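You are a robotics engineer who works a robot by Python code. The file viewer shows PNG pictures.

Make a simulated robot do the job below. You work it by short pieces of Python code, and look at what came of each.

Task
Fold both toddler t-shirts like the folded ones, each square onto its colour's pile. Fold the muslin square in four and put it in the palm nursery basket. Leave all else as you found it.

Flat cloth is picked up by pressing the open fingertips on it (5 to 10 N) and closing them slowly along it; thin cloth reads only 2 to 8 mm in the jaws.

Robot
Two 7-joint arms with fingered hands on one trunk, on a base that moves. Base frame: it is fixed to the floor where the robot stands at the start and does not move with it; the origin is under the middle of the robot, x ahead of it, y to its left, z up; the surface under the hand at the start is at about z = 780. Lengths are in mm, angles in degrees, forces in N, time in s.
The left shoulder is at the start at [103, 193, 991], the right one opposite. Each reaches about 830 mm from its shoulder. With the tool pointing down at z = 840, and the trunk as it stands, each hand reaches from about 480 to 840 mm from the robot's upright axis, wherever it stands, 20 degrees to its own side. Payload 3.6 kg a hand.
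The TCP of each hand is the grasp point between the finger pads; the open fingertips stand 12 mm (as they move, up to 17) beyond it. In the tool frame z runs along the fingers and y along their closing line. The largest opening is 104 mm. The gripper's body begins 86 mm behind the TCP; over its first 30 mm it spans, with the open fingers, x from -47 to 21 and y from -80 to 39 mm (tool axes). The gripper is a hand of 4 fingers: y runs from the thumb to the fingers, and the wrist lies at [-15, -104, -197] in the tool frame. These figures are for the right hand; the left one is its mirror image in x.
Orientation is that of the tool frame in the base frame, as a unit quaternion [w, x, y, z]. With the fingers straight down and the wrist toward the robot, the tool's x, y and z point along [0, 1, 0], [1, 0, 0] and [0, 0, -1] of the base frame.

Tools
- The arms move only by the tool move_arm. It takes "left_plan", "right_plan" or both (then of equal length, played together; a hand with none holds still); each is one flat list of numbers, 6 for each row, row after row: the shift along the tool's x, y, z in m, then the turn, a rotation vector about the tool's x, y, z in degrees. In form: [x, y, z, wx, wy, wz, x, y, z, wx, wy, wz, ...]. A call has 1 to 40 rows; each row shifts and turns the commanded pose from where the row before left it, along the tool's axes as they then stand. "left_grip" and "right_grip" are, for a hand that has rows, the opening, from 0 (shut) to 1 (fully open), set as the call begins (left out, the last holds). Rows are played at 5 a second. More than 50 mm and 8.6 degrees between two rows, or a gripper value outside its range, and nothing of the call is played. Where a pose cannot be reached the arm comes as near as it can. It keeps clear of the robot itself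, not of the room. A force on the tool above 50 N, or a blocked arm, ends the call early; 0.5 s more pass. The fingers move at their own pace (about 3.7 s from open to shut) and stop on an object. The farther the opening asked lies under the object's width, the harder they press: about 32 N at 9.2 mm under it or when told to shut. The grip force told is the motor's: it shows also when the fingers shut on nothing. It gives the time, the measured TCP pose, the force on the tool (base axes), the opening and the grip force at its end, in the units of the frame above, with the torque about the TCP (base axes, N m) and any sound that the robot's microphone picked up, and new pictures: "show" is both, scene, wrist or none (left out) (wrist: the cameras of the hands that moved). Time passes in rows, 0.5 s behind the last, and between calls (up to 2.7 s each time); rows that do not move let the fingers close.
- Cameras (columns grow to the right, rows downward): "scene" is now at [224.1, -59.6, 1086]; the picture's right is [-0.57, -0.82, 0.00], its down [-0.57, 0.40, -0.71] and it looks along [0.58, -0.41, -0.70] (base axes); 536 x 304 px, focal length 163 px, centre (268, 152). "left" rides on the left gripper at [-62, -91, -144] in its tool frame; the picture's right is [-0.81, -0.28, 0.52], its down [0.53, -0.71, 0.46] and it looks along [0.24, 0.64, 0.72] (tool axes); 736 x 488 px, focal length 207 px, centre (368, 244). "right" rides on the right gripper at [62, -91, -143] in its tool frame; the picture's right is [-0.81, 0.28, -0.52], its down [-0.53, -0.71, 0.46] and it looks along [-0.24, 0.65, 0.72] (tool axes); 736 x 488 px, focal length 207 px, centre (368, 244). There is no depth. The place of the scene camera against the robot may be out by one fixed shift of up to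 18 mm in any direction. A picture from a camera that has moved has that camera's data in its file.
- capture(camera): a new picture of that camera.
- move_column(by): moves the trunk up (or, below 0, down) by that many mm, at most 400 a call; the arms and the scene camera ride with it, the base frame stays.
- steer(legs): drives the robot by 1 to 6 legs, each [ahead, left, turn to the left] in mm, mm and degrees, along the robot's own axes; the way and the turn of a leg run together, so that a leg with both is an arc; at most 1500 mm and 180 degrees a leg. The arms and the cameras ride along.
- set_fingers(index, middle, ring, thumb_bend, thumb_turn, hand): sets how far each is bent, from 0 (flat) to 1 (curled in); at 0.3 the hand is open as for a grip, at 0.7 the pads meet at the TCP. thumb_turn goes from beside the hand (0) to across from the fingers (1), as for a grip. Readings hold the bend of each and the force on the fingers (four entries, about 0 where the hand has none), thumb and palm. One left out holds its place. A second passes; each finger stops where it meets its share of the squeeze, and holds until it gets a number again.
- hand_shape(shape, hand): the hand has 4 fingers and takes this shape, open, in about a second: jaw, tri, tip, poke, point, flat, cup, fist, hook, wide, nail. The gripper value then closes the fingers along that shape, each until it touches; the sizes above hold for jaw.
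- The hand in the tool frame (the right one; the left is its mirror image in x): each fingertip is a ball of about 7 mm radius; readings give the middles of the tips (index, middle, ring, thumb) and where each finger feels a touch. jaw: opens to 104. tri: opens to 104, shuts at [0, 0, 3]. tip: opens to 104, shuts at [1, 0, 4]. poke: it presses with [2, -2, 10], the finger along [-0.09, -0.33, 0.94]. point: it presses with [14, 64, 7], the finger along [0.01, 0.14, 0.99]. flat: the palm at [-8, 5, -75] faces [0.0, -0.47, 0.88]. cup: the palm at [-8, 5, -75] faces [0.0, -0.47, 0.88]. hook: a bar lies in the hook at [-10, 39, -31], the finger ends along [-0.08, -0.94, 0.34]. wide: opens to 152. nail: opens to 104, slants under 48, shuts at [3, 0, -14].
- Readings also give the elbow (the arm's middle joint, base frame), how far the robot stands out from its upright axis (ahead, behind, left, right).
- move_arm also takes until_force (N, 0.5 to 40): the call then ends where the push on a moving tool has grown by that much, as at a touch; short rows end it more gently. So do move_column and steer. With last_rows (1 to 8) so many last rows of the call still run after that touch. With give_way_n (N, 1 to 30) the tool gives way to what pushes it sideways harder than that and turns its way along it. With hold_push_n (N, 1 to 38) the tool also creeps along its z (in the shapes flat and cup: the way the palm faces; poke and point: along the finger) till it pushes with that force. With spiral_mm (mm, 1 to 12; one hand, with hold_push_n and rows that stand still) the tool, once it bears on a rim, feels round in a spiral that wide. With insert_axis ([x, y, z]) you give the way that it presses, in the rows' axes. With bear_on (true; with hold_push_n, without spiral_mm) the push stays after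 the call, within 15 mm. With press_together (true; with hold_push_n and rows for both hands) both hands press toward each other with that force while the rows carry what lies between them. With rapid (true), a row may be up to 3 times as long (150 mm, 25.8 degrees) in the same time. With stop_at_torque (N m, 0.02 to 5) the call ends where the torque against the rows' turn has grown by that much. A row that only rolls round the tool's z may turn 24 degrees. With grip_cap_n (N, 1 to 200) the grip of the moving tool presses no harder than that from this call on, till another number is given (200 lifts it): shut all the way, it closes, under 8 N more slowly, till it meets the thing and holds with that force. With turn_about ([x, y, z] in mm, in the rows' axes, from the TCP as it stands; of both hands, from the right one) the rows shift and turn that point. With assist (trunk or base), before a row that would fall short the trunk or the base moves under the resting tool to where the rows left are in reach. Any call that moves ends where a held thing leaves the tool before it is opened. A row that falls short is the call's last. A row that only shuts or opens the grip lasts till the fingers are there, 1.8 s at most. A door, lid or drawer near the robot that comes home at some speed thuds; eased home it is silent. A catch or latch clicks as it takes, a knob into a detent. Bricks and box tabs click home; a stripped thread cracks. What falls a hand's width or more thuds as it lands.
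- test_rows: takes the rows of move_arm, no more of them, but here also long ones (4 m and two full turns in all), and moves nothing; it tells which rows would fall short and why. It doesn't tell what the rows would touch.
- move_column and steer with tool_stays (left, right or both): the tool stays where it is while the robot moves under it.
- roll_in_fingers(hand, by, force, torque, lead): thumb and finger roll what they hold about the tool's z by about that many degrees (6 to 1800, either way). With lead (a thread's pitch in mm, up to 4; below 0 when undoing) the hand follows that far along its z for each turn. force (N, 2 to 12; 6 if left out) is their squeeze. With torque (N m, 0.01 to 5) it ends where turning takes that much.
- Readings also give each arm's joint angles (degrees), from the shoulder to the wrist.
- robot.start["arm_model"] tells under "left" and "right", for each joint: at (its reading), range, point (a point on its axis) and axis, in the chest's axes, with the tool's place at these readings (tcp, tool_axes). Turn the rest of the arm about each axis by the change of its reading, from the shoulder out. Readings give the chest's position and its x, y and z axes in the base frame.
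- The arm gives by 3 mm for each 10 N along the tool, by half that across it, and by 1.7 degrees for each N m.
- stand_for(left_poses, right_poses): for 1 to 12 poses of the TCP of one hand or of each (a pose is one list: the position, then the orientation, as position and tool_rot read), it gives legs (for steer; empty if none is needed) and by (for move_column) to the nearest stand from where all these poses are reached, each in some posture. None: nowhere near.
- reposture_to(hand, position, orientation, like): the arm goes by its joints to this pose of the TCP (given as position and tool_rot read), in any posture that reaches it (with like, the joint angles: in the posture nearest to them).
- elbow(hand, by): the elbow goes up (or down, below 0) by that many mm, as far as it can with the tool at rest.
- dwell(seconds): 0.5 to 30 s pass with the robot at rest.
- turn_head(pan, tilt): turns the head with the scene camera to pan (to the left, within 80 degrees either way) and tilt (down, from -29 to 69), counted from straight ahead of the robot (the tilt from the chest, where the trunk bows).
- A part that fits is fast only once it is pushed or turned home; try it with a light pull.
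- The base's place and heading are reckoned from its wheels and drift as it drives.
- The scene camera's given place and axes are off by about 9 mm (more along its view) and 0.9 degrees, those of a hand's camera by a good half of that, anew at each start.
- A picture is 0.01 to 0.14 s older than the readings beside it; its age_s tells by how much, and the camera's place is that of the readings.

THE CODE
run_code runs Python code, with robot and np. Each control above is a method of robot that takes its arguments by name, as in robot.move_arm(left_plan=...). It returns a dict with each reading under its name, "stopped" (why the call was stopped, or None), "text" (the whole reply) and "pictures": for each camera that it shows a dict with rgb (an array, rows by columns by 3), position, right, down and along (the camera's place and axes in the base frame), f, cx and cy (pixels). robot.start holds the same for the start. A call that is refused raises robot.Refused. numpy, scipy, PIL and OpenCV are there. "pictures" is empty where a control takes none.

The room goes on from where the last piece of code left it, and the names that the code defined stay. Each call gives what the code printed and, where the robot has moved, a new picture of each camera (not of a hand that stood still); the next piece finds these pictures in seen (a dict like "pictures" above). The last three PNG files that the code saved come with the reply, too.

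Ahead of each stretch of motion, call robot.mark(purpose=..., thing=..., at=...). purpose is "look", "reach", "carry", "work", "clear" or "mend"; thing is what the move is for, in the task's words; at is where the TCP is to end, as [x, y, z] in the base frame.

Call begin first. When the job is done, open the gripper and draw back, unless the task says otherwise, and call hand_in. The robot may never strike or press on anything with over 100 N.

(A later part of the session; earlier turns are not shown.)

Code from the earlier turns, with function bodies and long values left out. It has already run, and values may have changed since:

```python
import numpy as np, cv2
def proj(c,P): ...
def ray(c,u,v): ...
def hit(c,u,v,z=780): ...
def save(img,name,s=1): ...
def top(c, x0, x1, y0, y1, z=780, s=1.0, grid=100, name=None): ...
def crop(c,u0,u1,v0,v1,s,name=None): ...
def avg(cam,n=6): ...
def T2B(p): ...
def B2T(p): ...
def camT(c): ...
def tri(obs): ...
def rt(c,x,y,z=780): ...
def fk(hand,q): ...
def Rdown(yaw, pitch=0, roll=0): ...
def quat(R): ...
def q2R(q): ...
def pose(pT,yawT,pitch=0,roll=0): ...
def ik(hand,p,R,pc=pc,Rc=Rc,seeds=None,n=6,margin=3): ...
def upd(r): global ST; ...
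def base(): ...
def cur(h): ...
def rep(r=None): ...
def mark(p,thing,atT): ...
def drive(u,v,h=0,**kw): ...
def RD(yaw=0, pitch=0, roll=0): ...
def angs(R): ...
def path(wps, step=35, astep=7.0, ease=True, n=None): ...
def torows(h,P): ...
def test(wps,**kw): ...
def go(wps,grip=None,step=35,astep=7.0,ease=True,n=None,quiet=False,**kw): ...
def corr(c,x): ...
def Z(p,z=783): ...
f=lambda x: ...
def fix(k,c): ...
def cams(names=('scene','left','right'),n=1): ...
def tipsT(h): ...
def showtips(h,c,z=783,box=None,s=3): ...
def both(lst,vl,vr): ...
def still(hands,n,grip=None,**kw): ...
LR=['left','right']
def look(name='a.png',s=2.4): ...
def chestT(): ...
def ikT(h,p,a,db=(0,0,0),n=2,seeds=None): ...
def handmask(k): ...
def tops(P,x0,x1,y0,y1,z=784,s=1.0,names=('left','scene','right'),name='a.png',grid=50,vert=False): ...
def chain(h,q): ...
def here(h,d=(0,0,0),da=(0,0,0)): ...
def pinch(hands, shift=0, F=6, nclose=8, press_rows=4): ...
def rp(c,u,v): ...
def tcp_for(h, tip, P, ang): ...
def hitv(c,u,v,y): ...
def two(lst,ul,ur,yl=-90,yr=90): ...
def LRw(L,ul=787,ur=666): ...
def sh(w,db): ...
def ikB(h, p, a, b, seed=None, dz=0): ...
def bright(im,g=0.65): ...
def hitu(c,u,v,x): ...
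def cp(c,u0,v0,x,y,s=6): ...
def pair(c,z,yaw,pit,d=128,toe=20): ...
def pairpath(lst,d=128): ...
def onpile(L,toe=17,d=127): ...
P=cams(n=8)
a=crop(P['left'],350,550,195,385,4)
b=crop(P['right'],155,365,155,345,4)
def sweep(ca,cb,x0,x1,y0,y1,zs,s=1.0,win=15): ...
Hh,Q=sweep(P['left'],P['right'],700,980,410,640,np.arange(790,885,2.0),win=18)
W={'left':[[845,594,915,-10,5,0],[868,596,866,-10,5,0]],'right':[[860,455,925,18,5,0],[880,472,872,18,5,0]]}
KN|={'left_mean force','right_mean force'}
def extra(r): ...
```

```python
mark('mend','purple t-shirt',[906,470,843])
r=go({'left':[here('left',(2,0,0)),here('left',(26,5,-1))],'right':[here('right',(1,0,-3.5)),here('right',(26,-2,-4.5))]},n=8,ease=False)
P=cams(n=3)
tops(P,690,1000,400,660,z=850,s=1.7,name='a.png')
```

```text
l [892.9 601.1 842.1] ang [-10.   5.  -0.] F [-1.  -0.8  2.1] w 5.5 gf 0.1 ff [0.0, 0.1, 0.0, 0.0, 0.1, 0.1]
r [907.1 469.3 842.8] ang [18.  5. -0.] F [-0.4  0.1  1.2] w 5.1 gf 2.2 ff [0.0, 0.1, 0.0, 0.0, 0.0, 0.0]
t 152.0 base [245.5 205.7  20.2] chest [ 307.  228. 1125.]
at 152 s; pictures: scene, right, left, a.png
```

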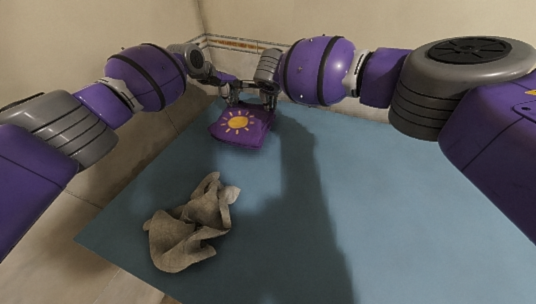

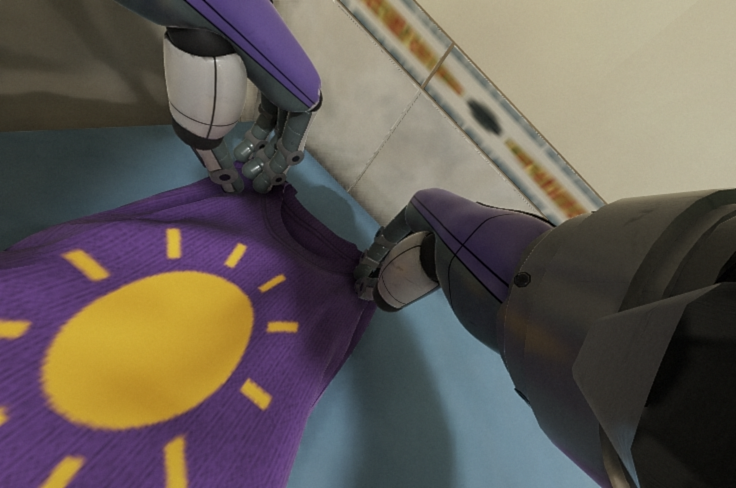

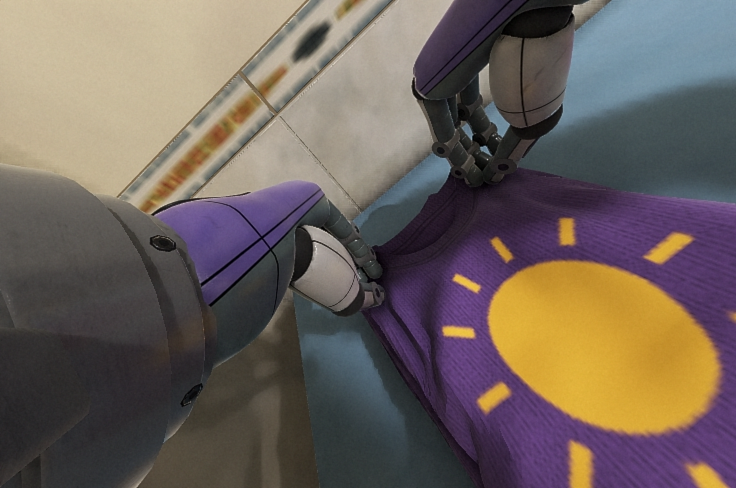

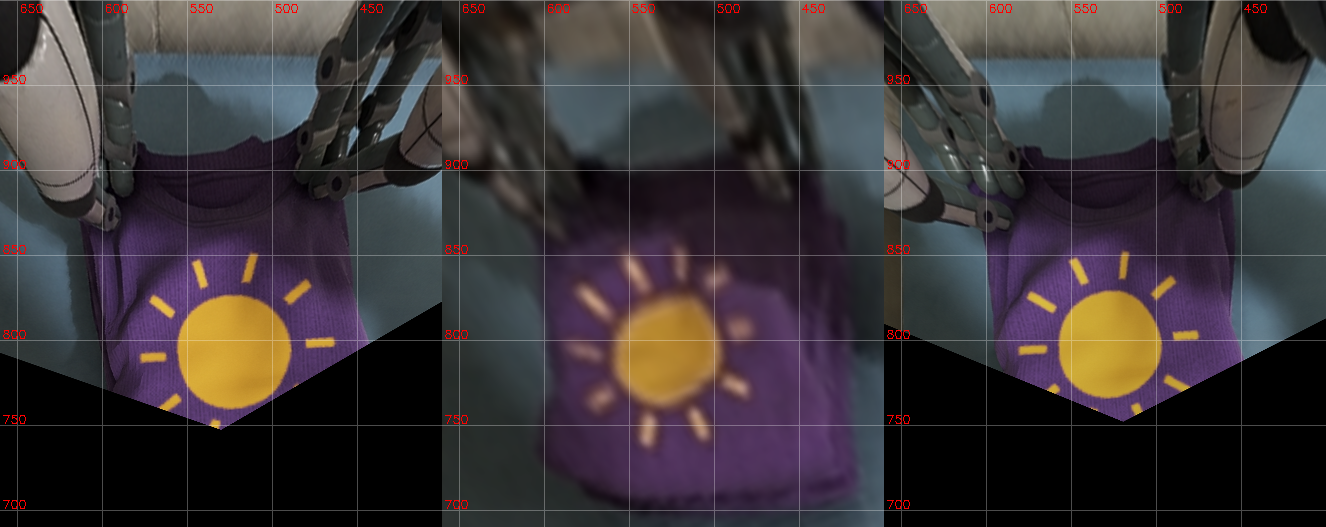

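```python
r=go({'left':[here('left',(13,4,-0.5))],'right':[here('right',(12,-2,-0.5))]},n=4,ease=False)
mark('clear','purple t-shirt',[790,400,1000])
W={'left':[here('left',(0,0,35)),[780,590,1000,-10,5,0]],'right':[here('right',(0,0,35)),[790,400,1000,20,5,0]]}
r=go(W,step=25,grip=0.3)
P=cams(n=6)
tops(P,680,1000,400,660,z=845,s=1.9,name='a.png')
Hh,Q=sweep(P['left'],P['right'],700,980,410,640,np.arange(790,885,2.0),win=18)
print('    ',*['%4d'%(640-j) for j in range(10,230,20)])
for i in range(20,280,20): print(980-i,'',*['%4d'%Hh[i,j] if Q[i,j]>0.6 else '   .' for j in range(10,230,20)])
```

```text
l [905.9 604.8 841.7] ang [-10.   5.  -0.] F [-0.7 -0.5  1.3] w 6.7 gf 0.1 ff [0.0, 0.0, 0.0, 0.1, 0.1, 0.0]
r [919.  467.4 842.7] ang [18.  5. -0.] F [-0.6  0.1  1.3] w 3.2 gf 0.6 ff [0.0, 0.0, 0.0, 0.1, 0.2, 0.0]
t 153.5 base [245.5 205.7  20.2] chest [ 307.  228. 1125.]
l [780.1 590.  999.9] ang [-10.   5.   0.] F [ 0.3 -0.1  0.1] w 31.4 gf 0.1 ff [0.0, 0.1, 0.0, 0.1, 0.0, 0.1]
r [790.3 398.8 999.3] ang [20.  5. -0.] F [-0.1  0.   0.2] w 31.7 gf 0.1 ff [0.0, 0.0, 0.0, 0.0, 0.0, 0.0]
t 156.6 base [245.5 205.7  20.2] chest [ 307.  228. 1124.]
      630  610  590  570  550  530  510  490  470  450  430
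960   798  810    .    .  802  808  810  828    .    .    .
940     .    .    .  842  832  792    .  830  846  842    .
920   832    .    .  848  858  810    .    .  850  850    .
900     .    .  846  846    .  840    .  850  852  848    .
880     .    .    .  850  852  850  850  850  852    .    .
860     .    .  852  848  846    .  860    .    .    .    .
840     .    .  854  848  846    .  860  868  862    .    .
820     .    .    .  848  848  850  860  868    .    .    .
800     .    .    .  850  850  852  860  862  868    .    .
780     .  844    .  856  852  856  858  858    .    .    .
760     .    .    .  856  854    .  854  854    .    .    .
740     .    .  852    .    .  854  854    .    .    .    .
720     .    .    .    .    .    .    .    .    .    .    .
at 157 s; pictures: scene, right, left, a.png
```

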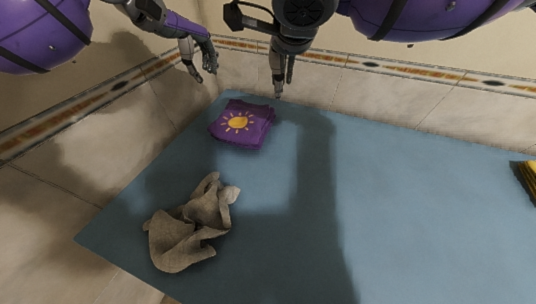

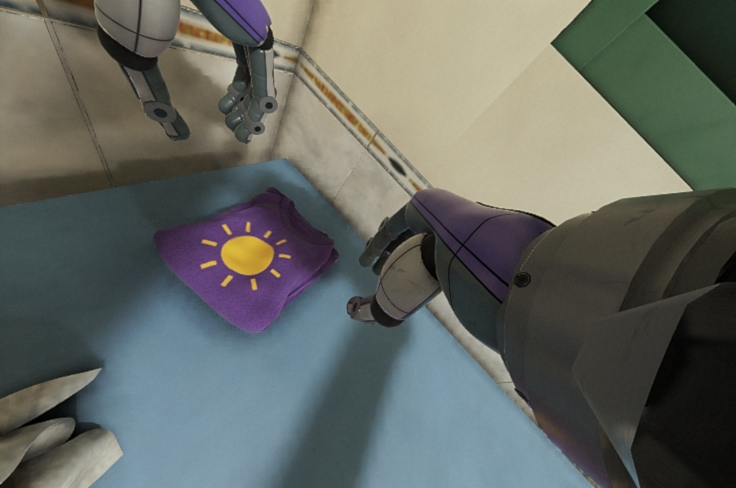

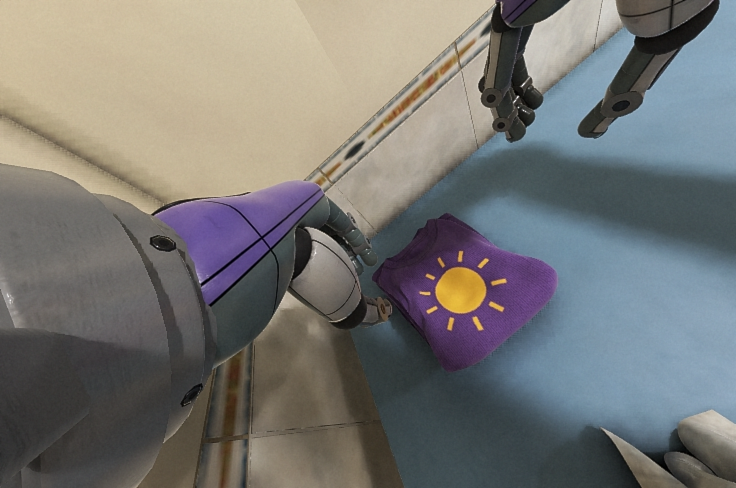

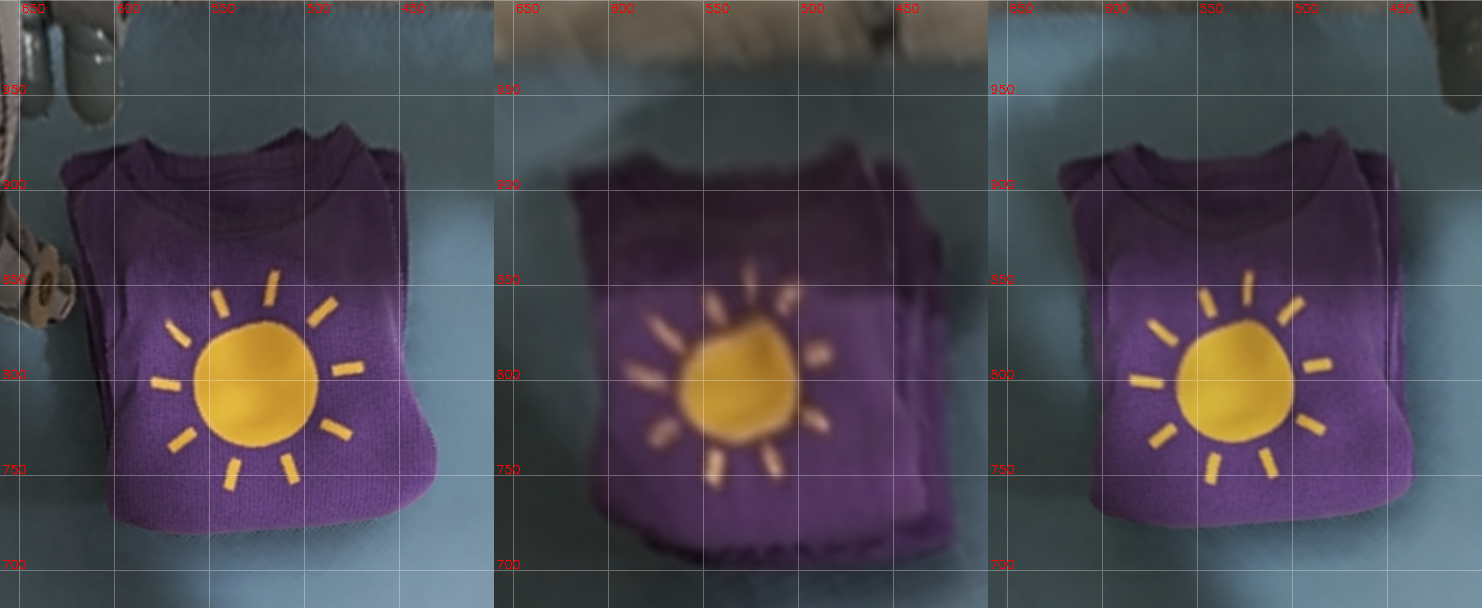

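```python
AL=(-15,3,0);AR=(25,3,0)
def rollout(h,a): # wrist leans to the hand's own side
    return -a if h=='left' else a
wl=[[812,575,925,-15,3,-10],[815,573,862,-15,3,-10]];wr=[[822,455,925,25,3,10],[826,480,872,25,3,10]]
for h,w in(('left',wl),('right',wr)):
    R=RD(*w[-1][3:]);print(h,'wrist',(np.array(w[-1][:3])+R@np.array([15 if h=='left' else -15,-104,-197])).round(),'cam',(np.array(w[-1][:3])+R@np.array([-62 if h=='left' else 62,-91,-143])).round())
test({'left':wl+[[815,573,845,-15,3,-10]],'right':wr+[[826,480,845,25,3,10]]},step=25)
```

```text
left wrist [ 718.  650. 1048.] cam [ 710.  564. 1009.]
right wrist [ 743.  387. 1058.] cam [ 721.  471. 1019.]
10 rows every row is in reach
left fingertips at the last pose, as now bent (base frame): [[1006.0, -32.0, 843.0], [1019.0, -21.0, 840.0], [1033.0, -11.0, 841.0], [982.0, 7.0, 841.0]]
right fingertips at the last pose, as now bent (base frame): [[974.0, -89.0, 843.0], [971.0, -106.0, 840.0], [969.0, -122.0, 841.0], [927.0, -87.0, 841.0]]
at 157 s; pictures: scene
```

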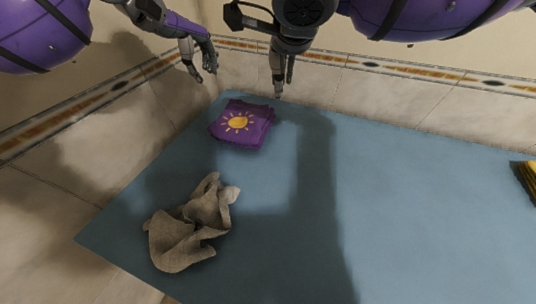

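```python
mark('mend','purple t-shirt',[827,462,847])
r=go({'left':wl,'right':wr},step=25,quiet=True)
r=go({'left':[[815,573,840,-15,3,-10]],'right':[[826,480,843,25,3,10]]},n=10,ease=False,until_force=1.4)
```

```text
STOPPED: stopped in row 9 (left hand): the force on the tool changed by as much as was asked; the commanded pose now lies on the row's line, as far along as the tool got
l [814.7 573.4 846.9] ang [-15.   3. -10.] F [0.3 0.1 1.2] w 33.6 gf 0.1 ff [0.0, 0.0, 0.0, 0.1, 0.0, 0.1]
r [826.1 480.1 851.7] ang [25.  3. 10.] F [-0.2 -0.   0.9] w 29.3 gf 0.0 ff [0.1, 0.0, 0.1, 0.0, 0.0, 0.0]
t 161.2 base [245.5 205.7  20.2] chest [ 307.  228. 1125.]
at 161 s; pictures: scene, right, left
```

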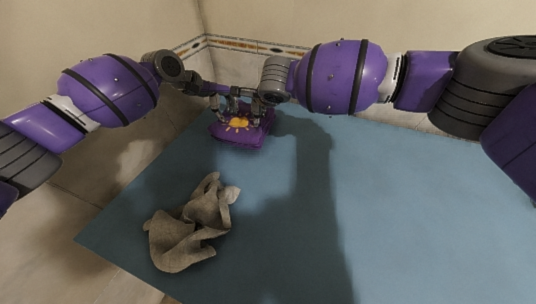

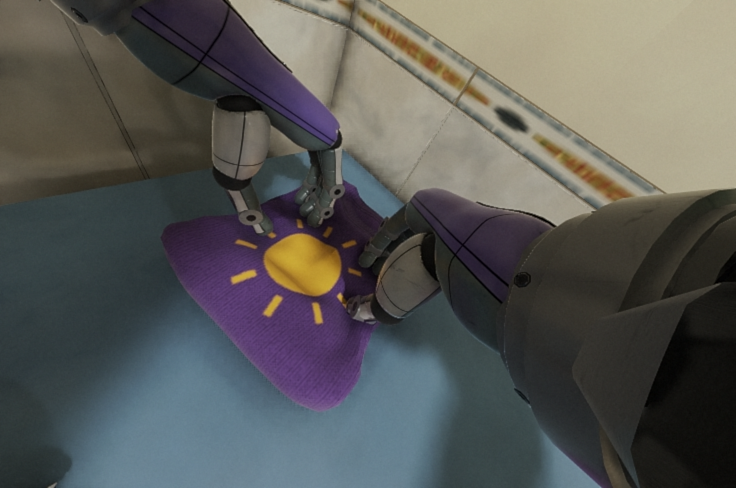

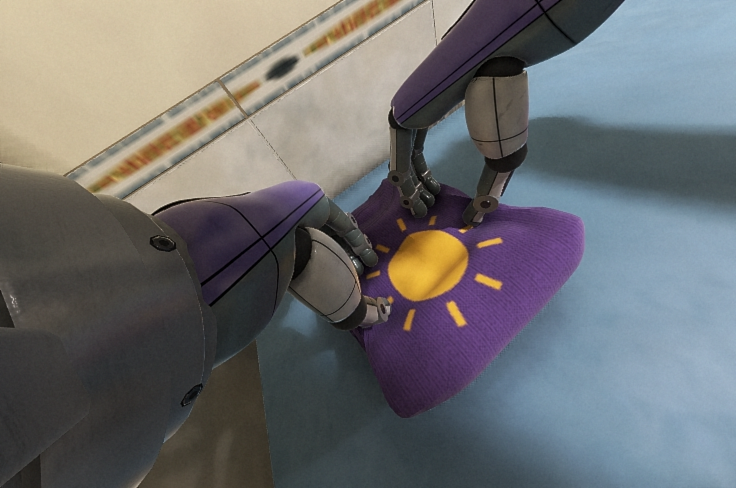

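```python
r=go({'left':[here('left',(0,3,-1.5)),here('left',(1,17,-3))],'right':[here('right',(0,-3,-3)),here('right',(3,-20,-6))]},n=8,ease=False)
mark('clear','purple t-shirt',[770,380,1000])
W={'left':[here('left',(0,0,35)),[770,570,1000,-10,5,0]],'right':[here('right',(0,0,35)),[780,390,1000,20,5,0]]}
r=go(W,step=25)
P=cams(n=6)
tops(P,680,1000,400,660,z=845,s=1.9,name='a.png')
def hmap(ca,cb,x0,x1,y0,y1,zs,st=20,q=0.6,win=18):
    Hh,Q=sweep(ca,cb,x0,x1,y0,y1,zs,win=win)
    J=range(10,int(y1-y0),st)
    print('    ',*['%4d'%(y1-j) for j in J])
    for i in range(10,int(x1-x0),st): print('%4d'%(x1-i),*['%4d'%Hh[i,j] if Q[i,j]>q else '   .' for j in J])
hmap(P['left'],P['right'],710,950,420,640,np.arange(790,885,2.0))
```

```text
l [815.3 590.2 844.2] ang [-15.   3. -10.] F [ 0.6 -1.5  2.3] w 18.8 gf 0.9 ff [0.0, 0.0, 0.0, 0.1, 0.0, 0.0]
r [829.2 460.1 845.8] ang [25.  3. 10.] F [-0.4  1.3  1.6] w 32.9 gf 0.2 ff [0.1, 0.0, 0.0, 0.1, 0.0, 0.0]
t 163.3 base [245.5 205.7  20.2] chest [ 307.  228. 1125.]
l [770.4 570.6 999.2] ang [-10.   5.  -0.] F [ 0.3 -0.1  0.2] w 31.4 gf 0.1 ff [0.0, 0.1, 0.0, 0.0, 0.0, 0.0]
r [779.7 389.5 999.4] ang [20.  5. -0.] F [0.1 0.3 0. ] w 28.7 gf 0.0 ff [0.0, 0.1, 0.1, 0.1, 0.0, 0.1]
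t 165.9 base [245.5 205.7  20.2] chest [ 307.  228. 1125.]
      630  610  590  570  550  530  510  490  470  450  430
 940    .    .    .    .  812    .    .    .  860  860    .
 920    .    .    .  846    .  812    .    .  852  856  844
 900    .    .  846  846    .  830    .    .  854  850  790
 880    .    .  848  850  852  850  852  854  856  850  790
 860    .    .    .  842  844    .  856    .    .    .    .
 840    .    .    .  846  846  850  854  860  860    .    .
 820    .    .  846  852  848  846  854  860  862    .    .
 800    .    .  846  848  850  852  856  856  858    .    .
 780    .    .  848  852  850  852  860  856  860    .    .
 760    .    .    .  854  854  854  856  856  860    .    .
 740    .    .    .    .  854  854  856    .    .    .    .
 720    .    .    .    .    .  876  884  790    .  816    .
at 166 s; pictures: scene, right, left, a.png
```

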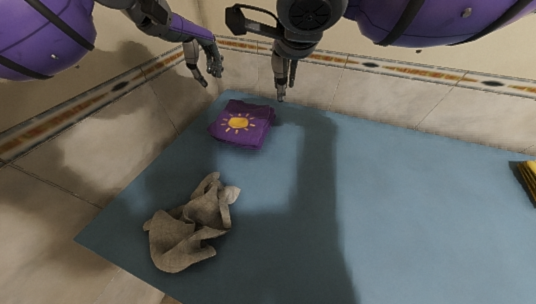

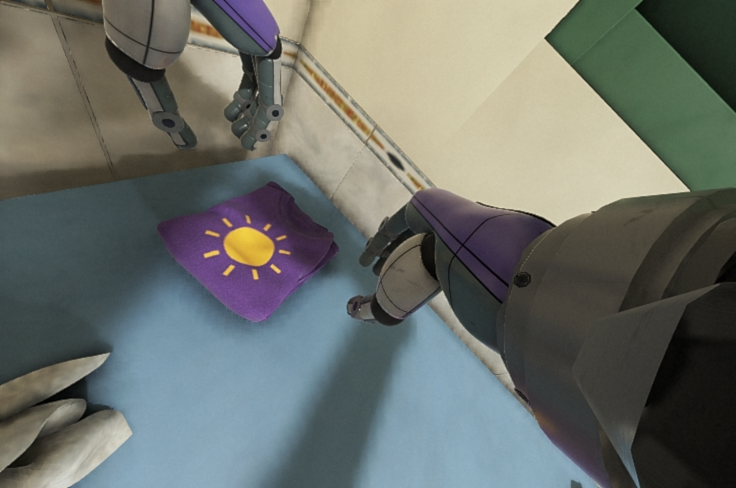

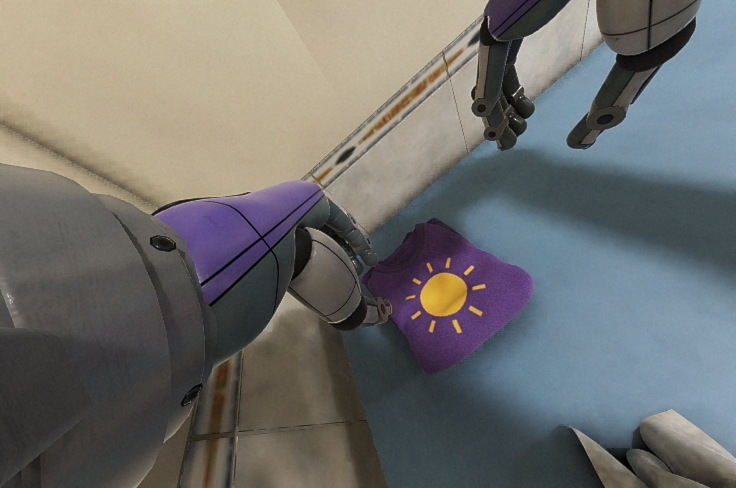

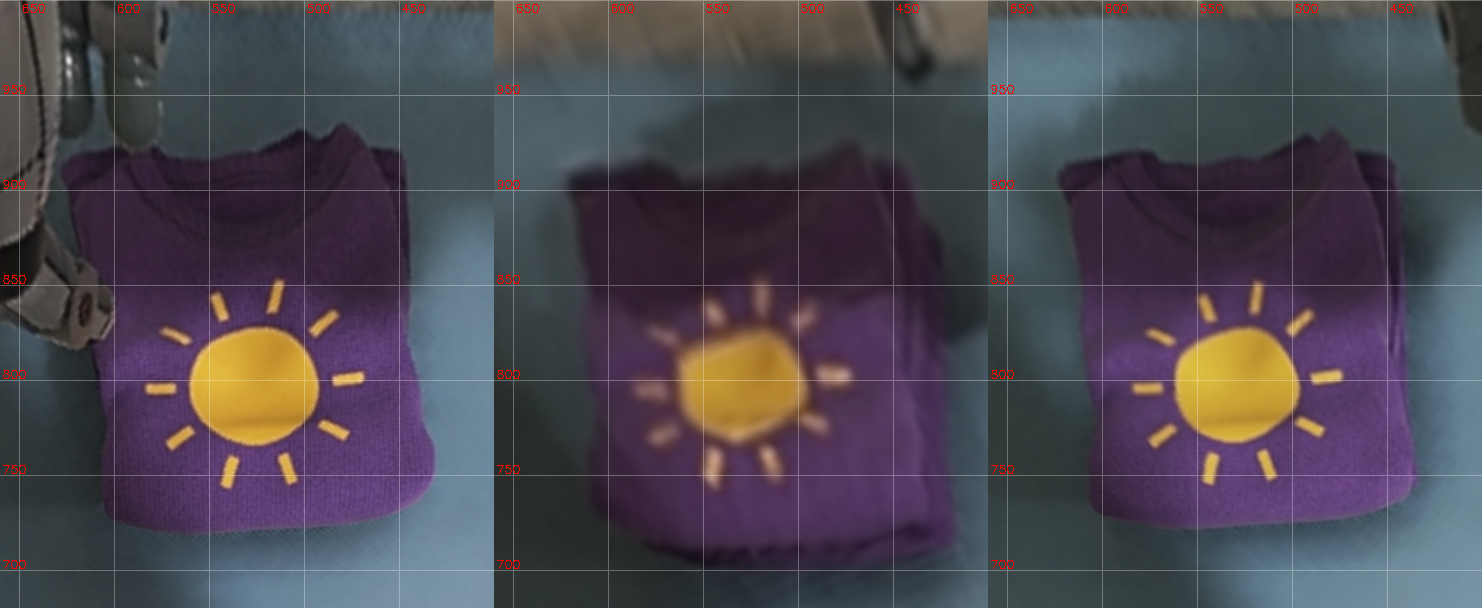

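```python
mark('reach','yellow t-shirt',[570,-580,960])
r=drive(90,-420,0)
W={'left':[[580,-280,965,0,0,0]],'right':[[580,-580,965,0,0,0]]}
r=go(W,step=35)
P=cams(n=6)
Y1=P
tops(P,380,720,-600,-270,z=805,s=1.9,name='a.png')
```

```text
l [ 704.8 -251.8  999.7] ang [-30.   5.  -0.] F [ 0.  -0.2  0.3] w 31.4 gf 0.1 ff [0.0, 0.1, 0.1, 0.0, 0.0, 0.1]
r [ 651.8 -424.7  999.8] ang [-0.  5. -0.] F [-0.4 -0.3 -0.1] w 28.7 gf 0.1 ff [0.0, 0.1, 0.0, 0.0, 0.0, 0.1]
t 171.4 base [ 8.950e+01 -4.171e+02 -2.000e-01] chest [ 152. -415. 1125.]
l [ 580.5 -279.1  964.7] ang [ 0. -0. -0.] F [ 0.3 -0.2  0.2] w 31.5 gf 0.1 ff [0.1, 0.0, 0.0, 0.0, 0.1, 0.1]
r [ 580.7 -579.5  964.5] ang [0. 0. 0.] F [ 0.1 -0.2  0.1] w 28.7 gf 0.0 ff [0.0, 0.1, 0.0, 0.0, 0.1, 0.1]
t 173.4 base [ 8.97e+01 -4.17e+02 -2.00e-01] chest [ 153. -414. 1126.]
at 173 s; pictures: scene, right, left, a.png
```

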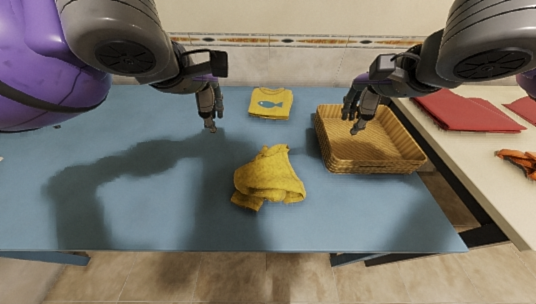

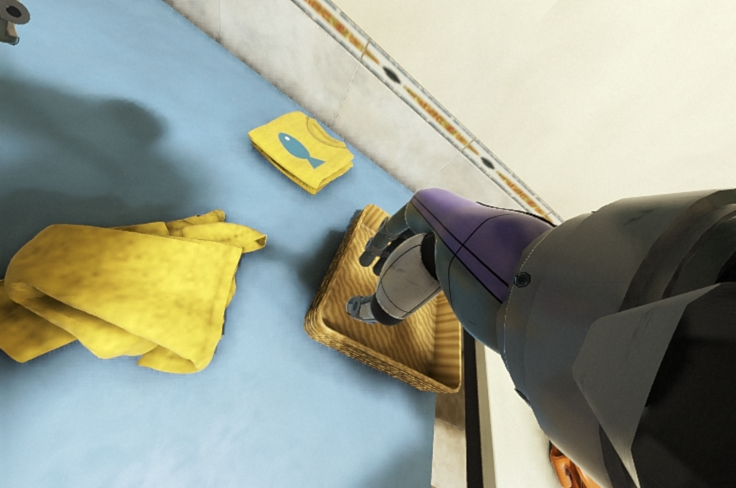

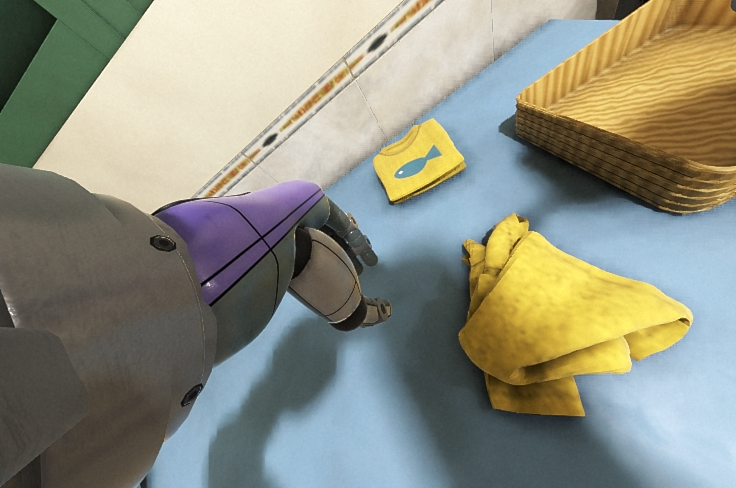

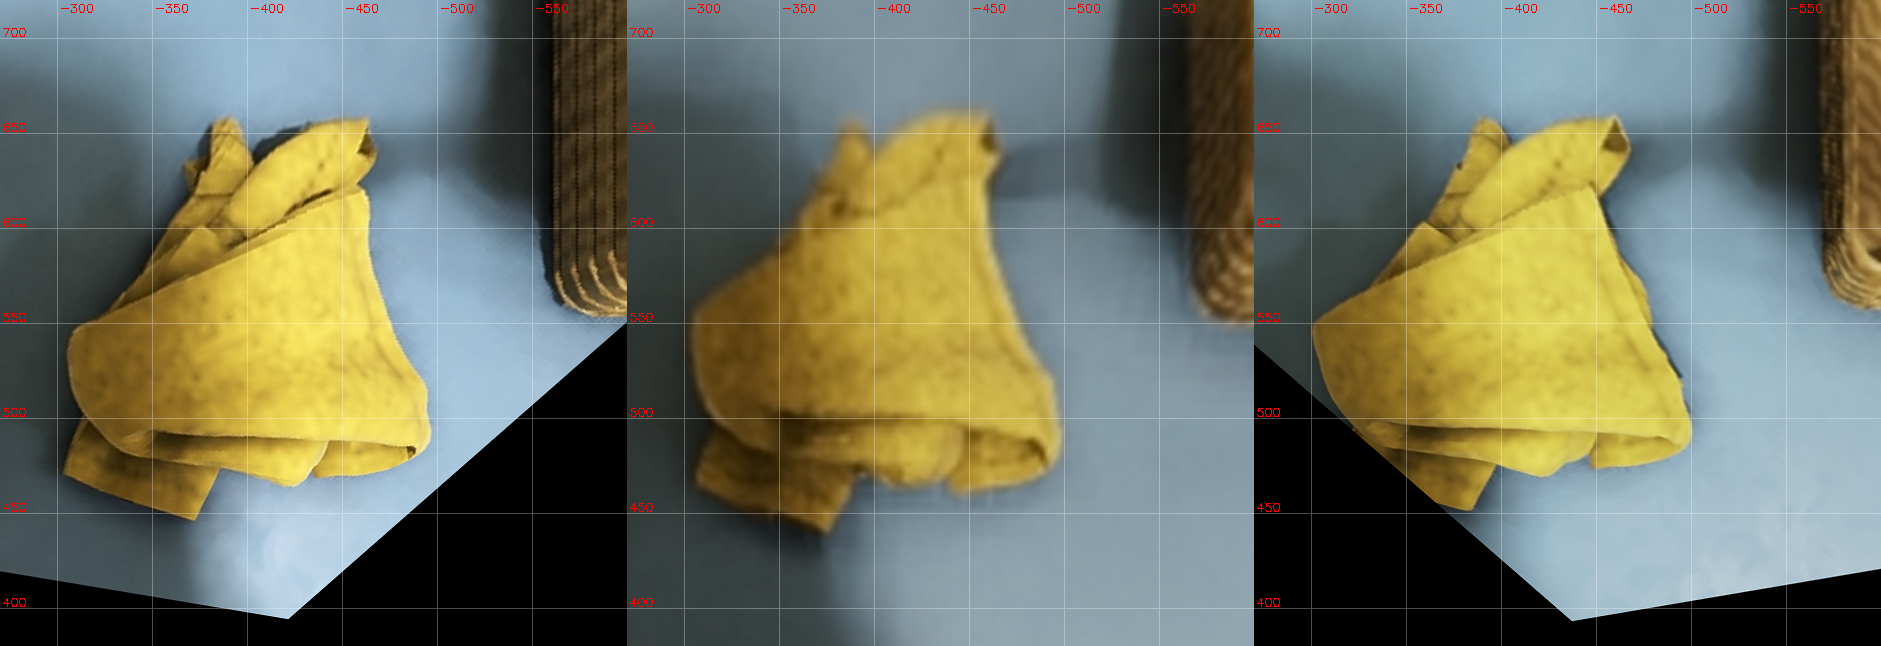

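```python
def enh(im,k=1.5,sg=12):
    im=np.asarray(im).astype(np.float32);g=im.mean(2,keepdims=True)+10;b=cv2.GaussianBlur(g,(0,0),sg)[...,None]
    return np.clip(im*(g/b)**k*(150/b)**0.6,0,255).astype(np.uint8)
a=crop(P['left'],445,705,200,425,3.6);b=crop(P['right'],0,280,180,405,3.6)
save(np.hstack([enh(a),enh(b)]),'b.png')
tops(P,760,1060,-520,-280,z=815,s=1.8,name='c.png')
hmap(P['left'],P['right'],430,680,-510,-290,np.arange(776,870,2.0),st=20)
```

```text
-300 -320 -340 -360 -380 -400 -420 -440 -460 -480 -500
 670  820  794  778  796  812    .    .    .    .  804  782
 650  834    .  780    .    .    .  850  818    .  838  796
 630  776  776    .    .  806    .  822    .  806  808  780
 610  776    .    .  838    .  822  830    .    .  814  788
 590    .    .  814    .    .    .  830    .    .    .    .
 570    .  824    .    .  842  838  828    .  810    .    .
 550    .  832  840  842    .    .  826    .  810  802    .
 530    .    .    .    .    .    .    .    .    .    .    .
 510    .    .    .    .    .    .    .    .    .    .  802
 490    .  804  806    .    .    .    .    .    .    .    .
 470    .    .    .    .    .  784    .    .    .    .    .
 450    .    .    .    .    .    .    .    .    .    .    .
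at 173 s; pictures: b.png, c.png
```

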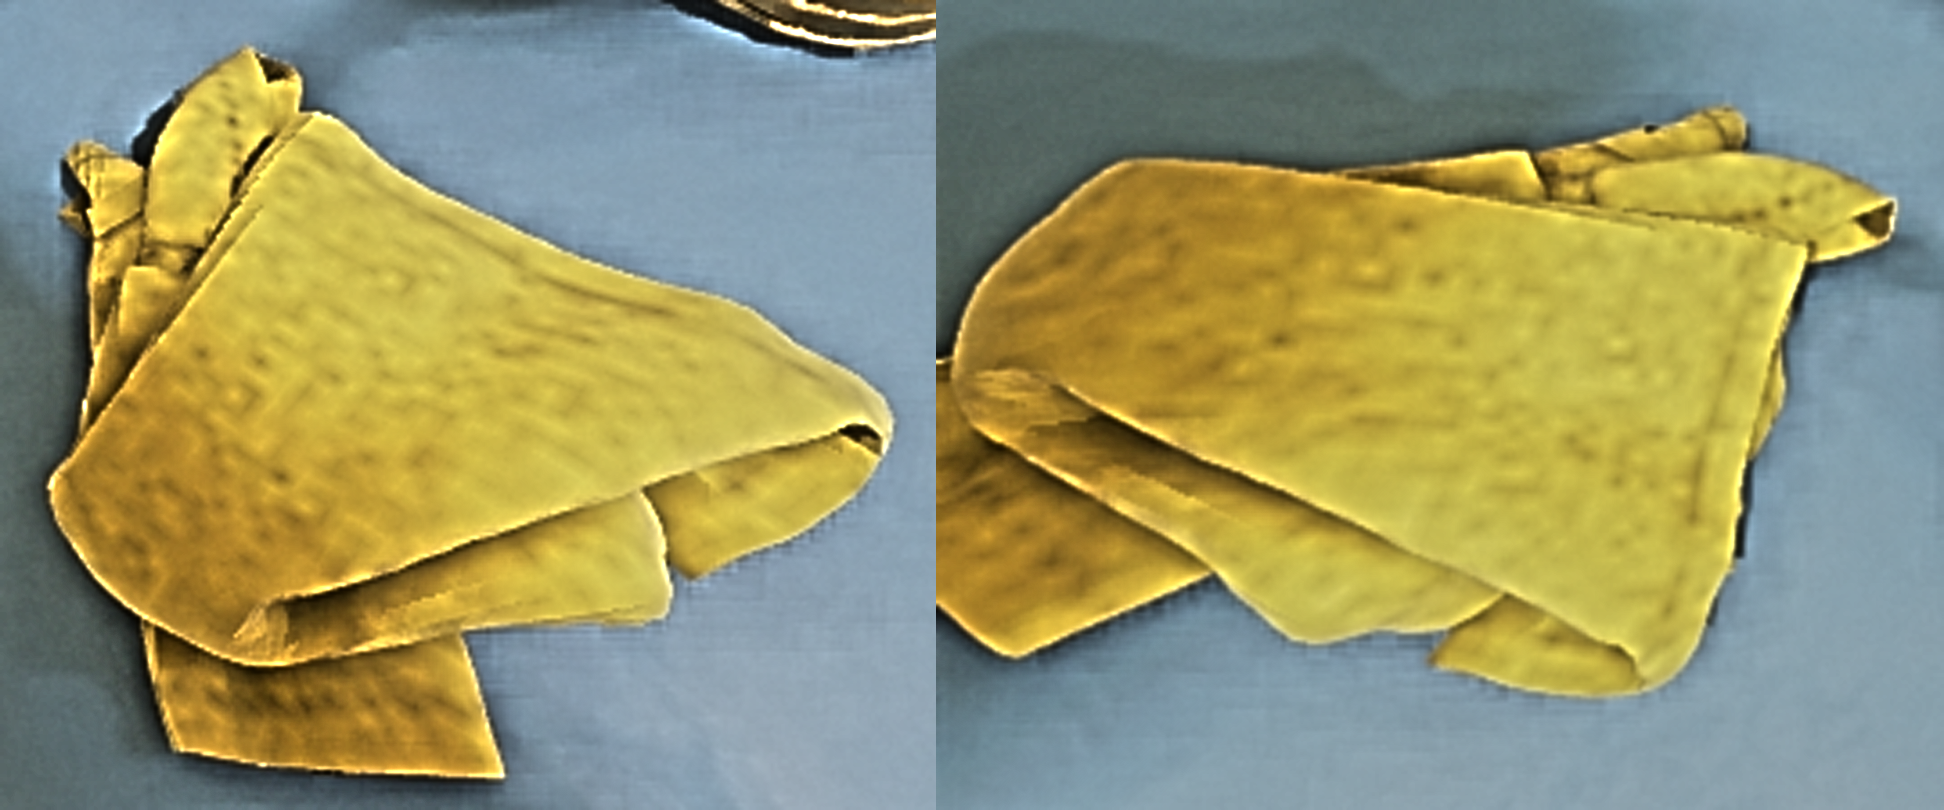

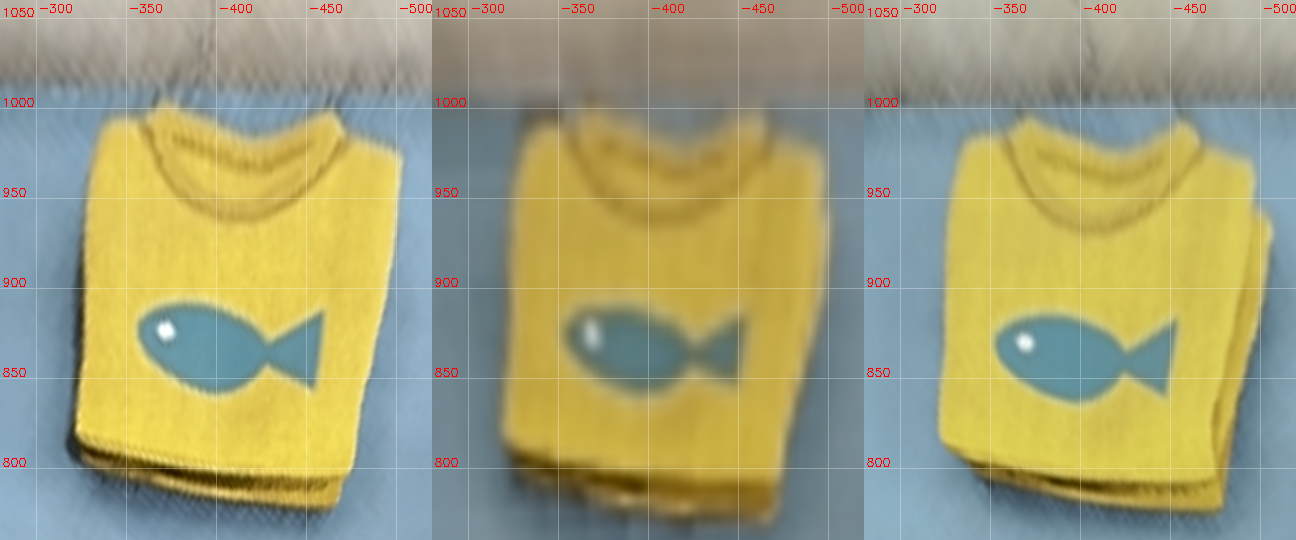

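```python
def cl(x,y): return cp(Y1['left'],445,200,x,y,3.6)
def cr(x,y): return cp(Y1['right'],0,180,x-936,y,3.6)
print('B',tri([cl(695,578),cr(1430,662)]))
print('A',tri([cl(318,115),cr(1806,246)]))
print('fold',tri([cl(880,452),cr(1645,692)]),tri([cl(845,428),cr(1625,645)]))
print('lobe',tri([cl(668,615),cr(1310,642)]),tri([cl(642,492),cr(1500,598)]))
print('sleeve',tri([cl(503,776),cr(1018,657)]))
for p in[(695,578),(780,545),(860,495),(660,500),(760,465)]: print(hit(Y1['left'],*[445+(p[0]+.5)/3.6-.5,200+(p[1]+.5)/3.6-.5],783).round())
test({'right':[[490,-480,880,95,0,0],[480,-462,795,99,0,0],[480,-440,950,95,10,0],[520,-300,1280,80,45,0]]},step=45)
```

```text
B (array([ 470.2, -443. ,  783.8]), array([2.8, 2.8]))
A (array([ 610.3, -452. ,  827.9]), array([1.4, 1.4]))
fold (array([ 480.7, -494.3,  786.7]), array([2.4, 2.4])) (array([ 488.3, -483.9,  807.8]), array([3., 3.]))
lobe (array([ 467.3, -425. ,  808.2]), array([2.8, 2.8])) (array([ 489.3, -447.1,  791.3]), array([1.8, 1.8]))
sleeve (array([ 446.4, -374.4,  782.9]), array([2.9, 2.9]))
[ 467. -443.  783.]
[ 468. -463.  783.]
[ 472. -485.  783.]
[ 484. -451.  783.]
[ 484. -475.  783.]
30 rows every row is in reach
right fingertips at the last pose, as now bent (base frame): [[257.0, -529.0, 1292.0], [269.0, -541.0, 1292.0], [278.0, -554.0, 1295.0], [238.0, -556.0, 1261.0]]
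at 173 s; pictures: scene
```

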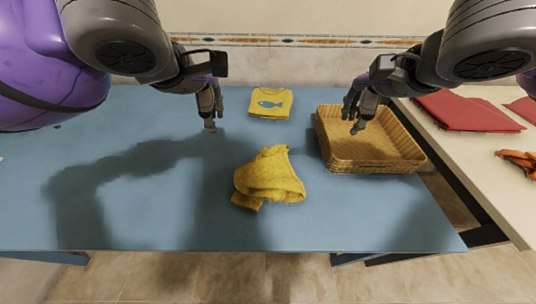

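```python
Y1=cams(n=16)
a=crop(Y1['left'],610,700,290,375,8);b=crop(Y1['right'],125,235,295,380,8)
save(np.hstack([enh(a,1.2,25),enh(b,1.2,25)]),'b.png')
a=crop(Y1['left'],455,555,205,300,7);b=crop(Y1['right'],160,275,200,295,7)
save(np.hstack([enh(a,1.5,25),enh(b,1.5,25)]),'c.png')
```

```text
at 173 s; pictures: b.png, c.png
```

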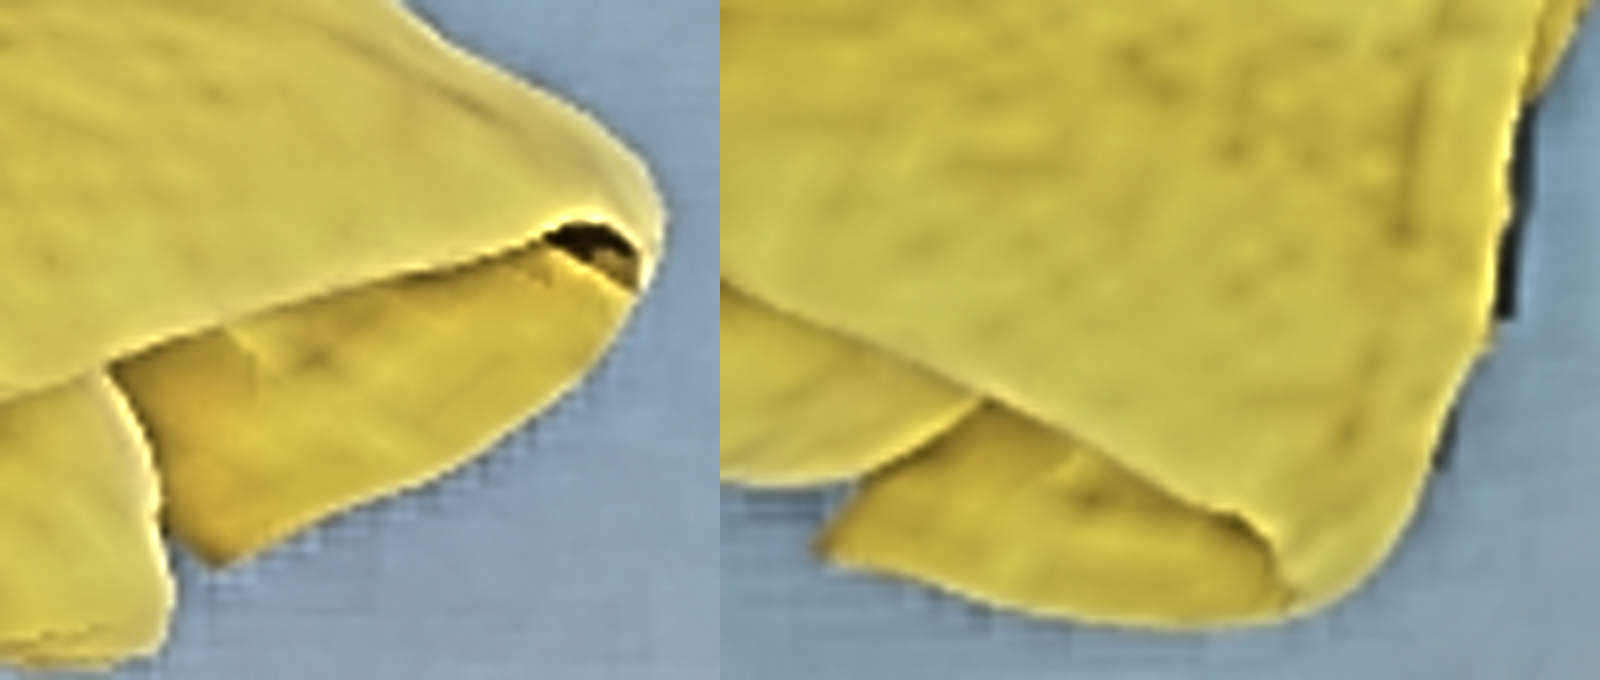

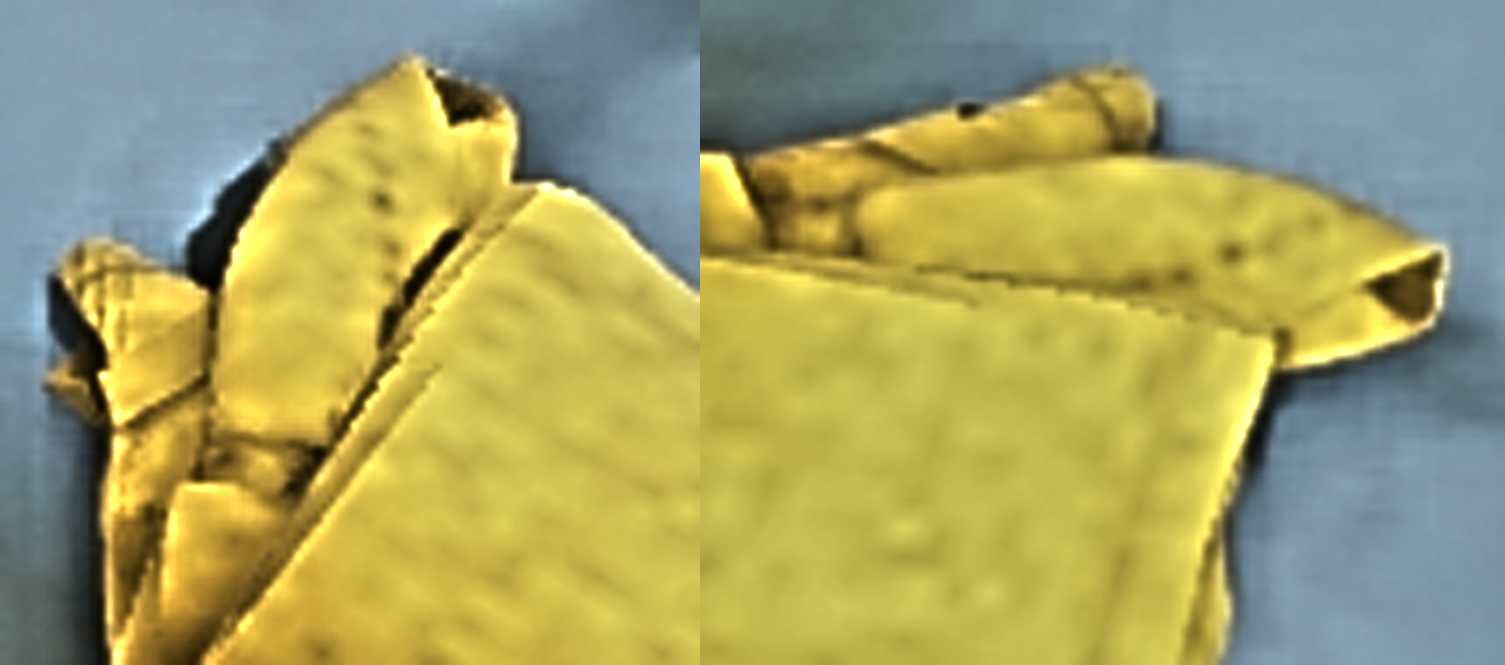

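```python
hm=None
a=top(Y1['scene'],500,900,-900,-500,z=858,s=1.4,grid=50);b=top(Y1['left'],500,900,-900,-500,z=858,s=1.4,grid=50);c=top(Y1['right'],500,900,-900,-500,z=858,s=1.4,grid=50)
save(np.hstack([b,a,c]),'a.png')
print(tri([rp(Y1['left'],517,99),rp(Y1['right'],369,206),rp(Y1['scene'],318,105)]))
```

```text
(array([ 801. , -575.8,  854.3]), array([0.6, 2.7, 2.4]))
at 173 s; pictures: a.png
```

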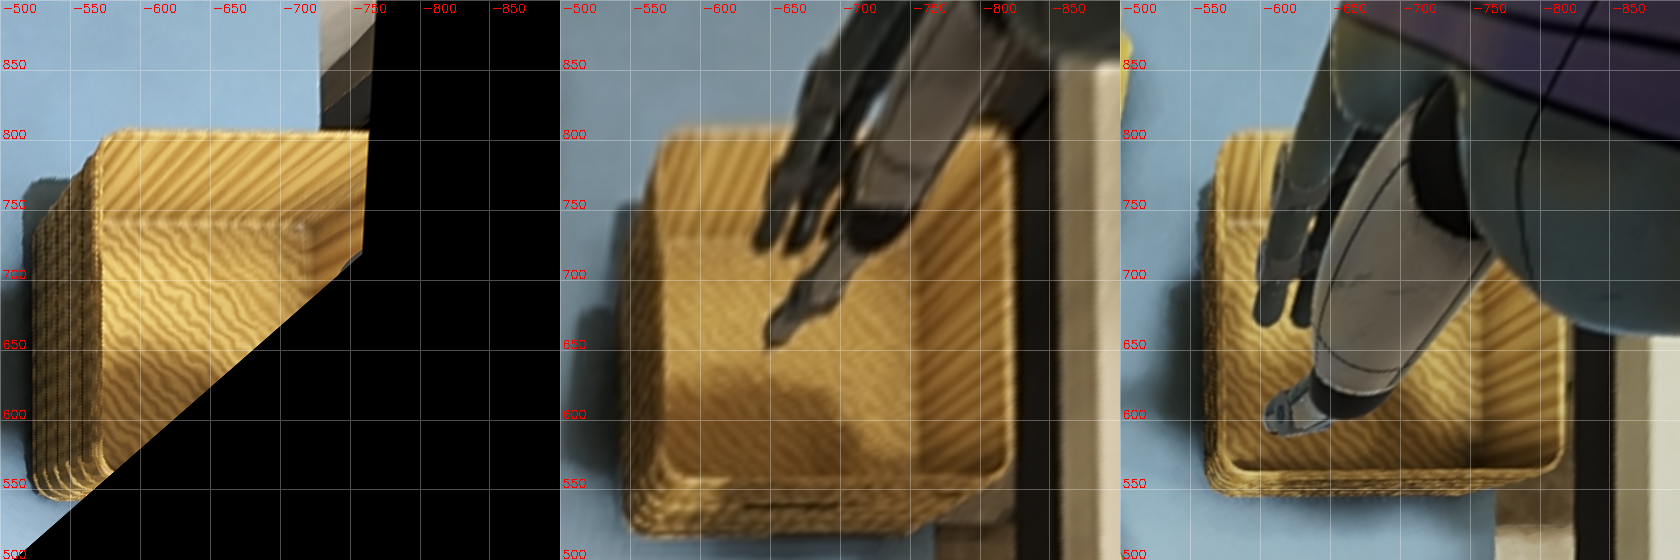

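```python
mark('reach','yellow t-shirt',[593,-452,822])
W={'right':[[585,-520,940,50,12,0],[592,-478,870,90,22,0]]}
test({'right':W['right']+[[593,-452,815,90,22,0]]},step=30)
r=go(W,step=30,astep=8,grip=0.42)
P=cams(n=8)
a=crop(P['right'],150,450,120,440,2.5);b=crop(P['left'],440,720,130,450,2.5)
save(np.hstack([enh(a,1.0,20),enh(b,1.0,20)]),'a.png')
```

```text
18 rows every row is in reach
right fingertips at the last pose, as now bent (base frame): [[226.0, -692.0, 819.0], [239.0, -702.0, 819.0], [252.0, -712.0, 823.0], [206.0, -730.0, 803.0]]
l [ 580.7 -279.3  965. ] ang [ 0. -0. -0.] F [ 0.2 -0.3  0.3] w 31.5 gf 0.1 ff [0.0, 0.0, 0.0, 0.0, 0.0, 0.0]
r [ 592.5 -478.5  869.2] ang [90. 22.  0.] F [-0.2 -0.1  0.1] w 42.6 gf 0.1 ff [0.0, 0.0, 0.1, 0.0, 0.0, 0.0]
t 176.6 base [ 8.97e+01 -4.17e+02 -2.00e-01] chest [ 153. -414. 1125.]
at 177 s; pictures: scene, right, a.png
```

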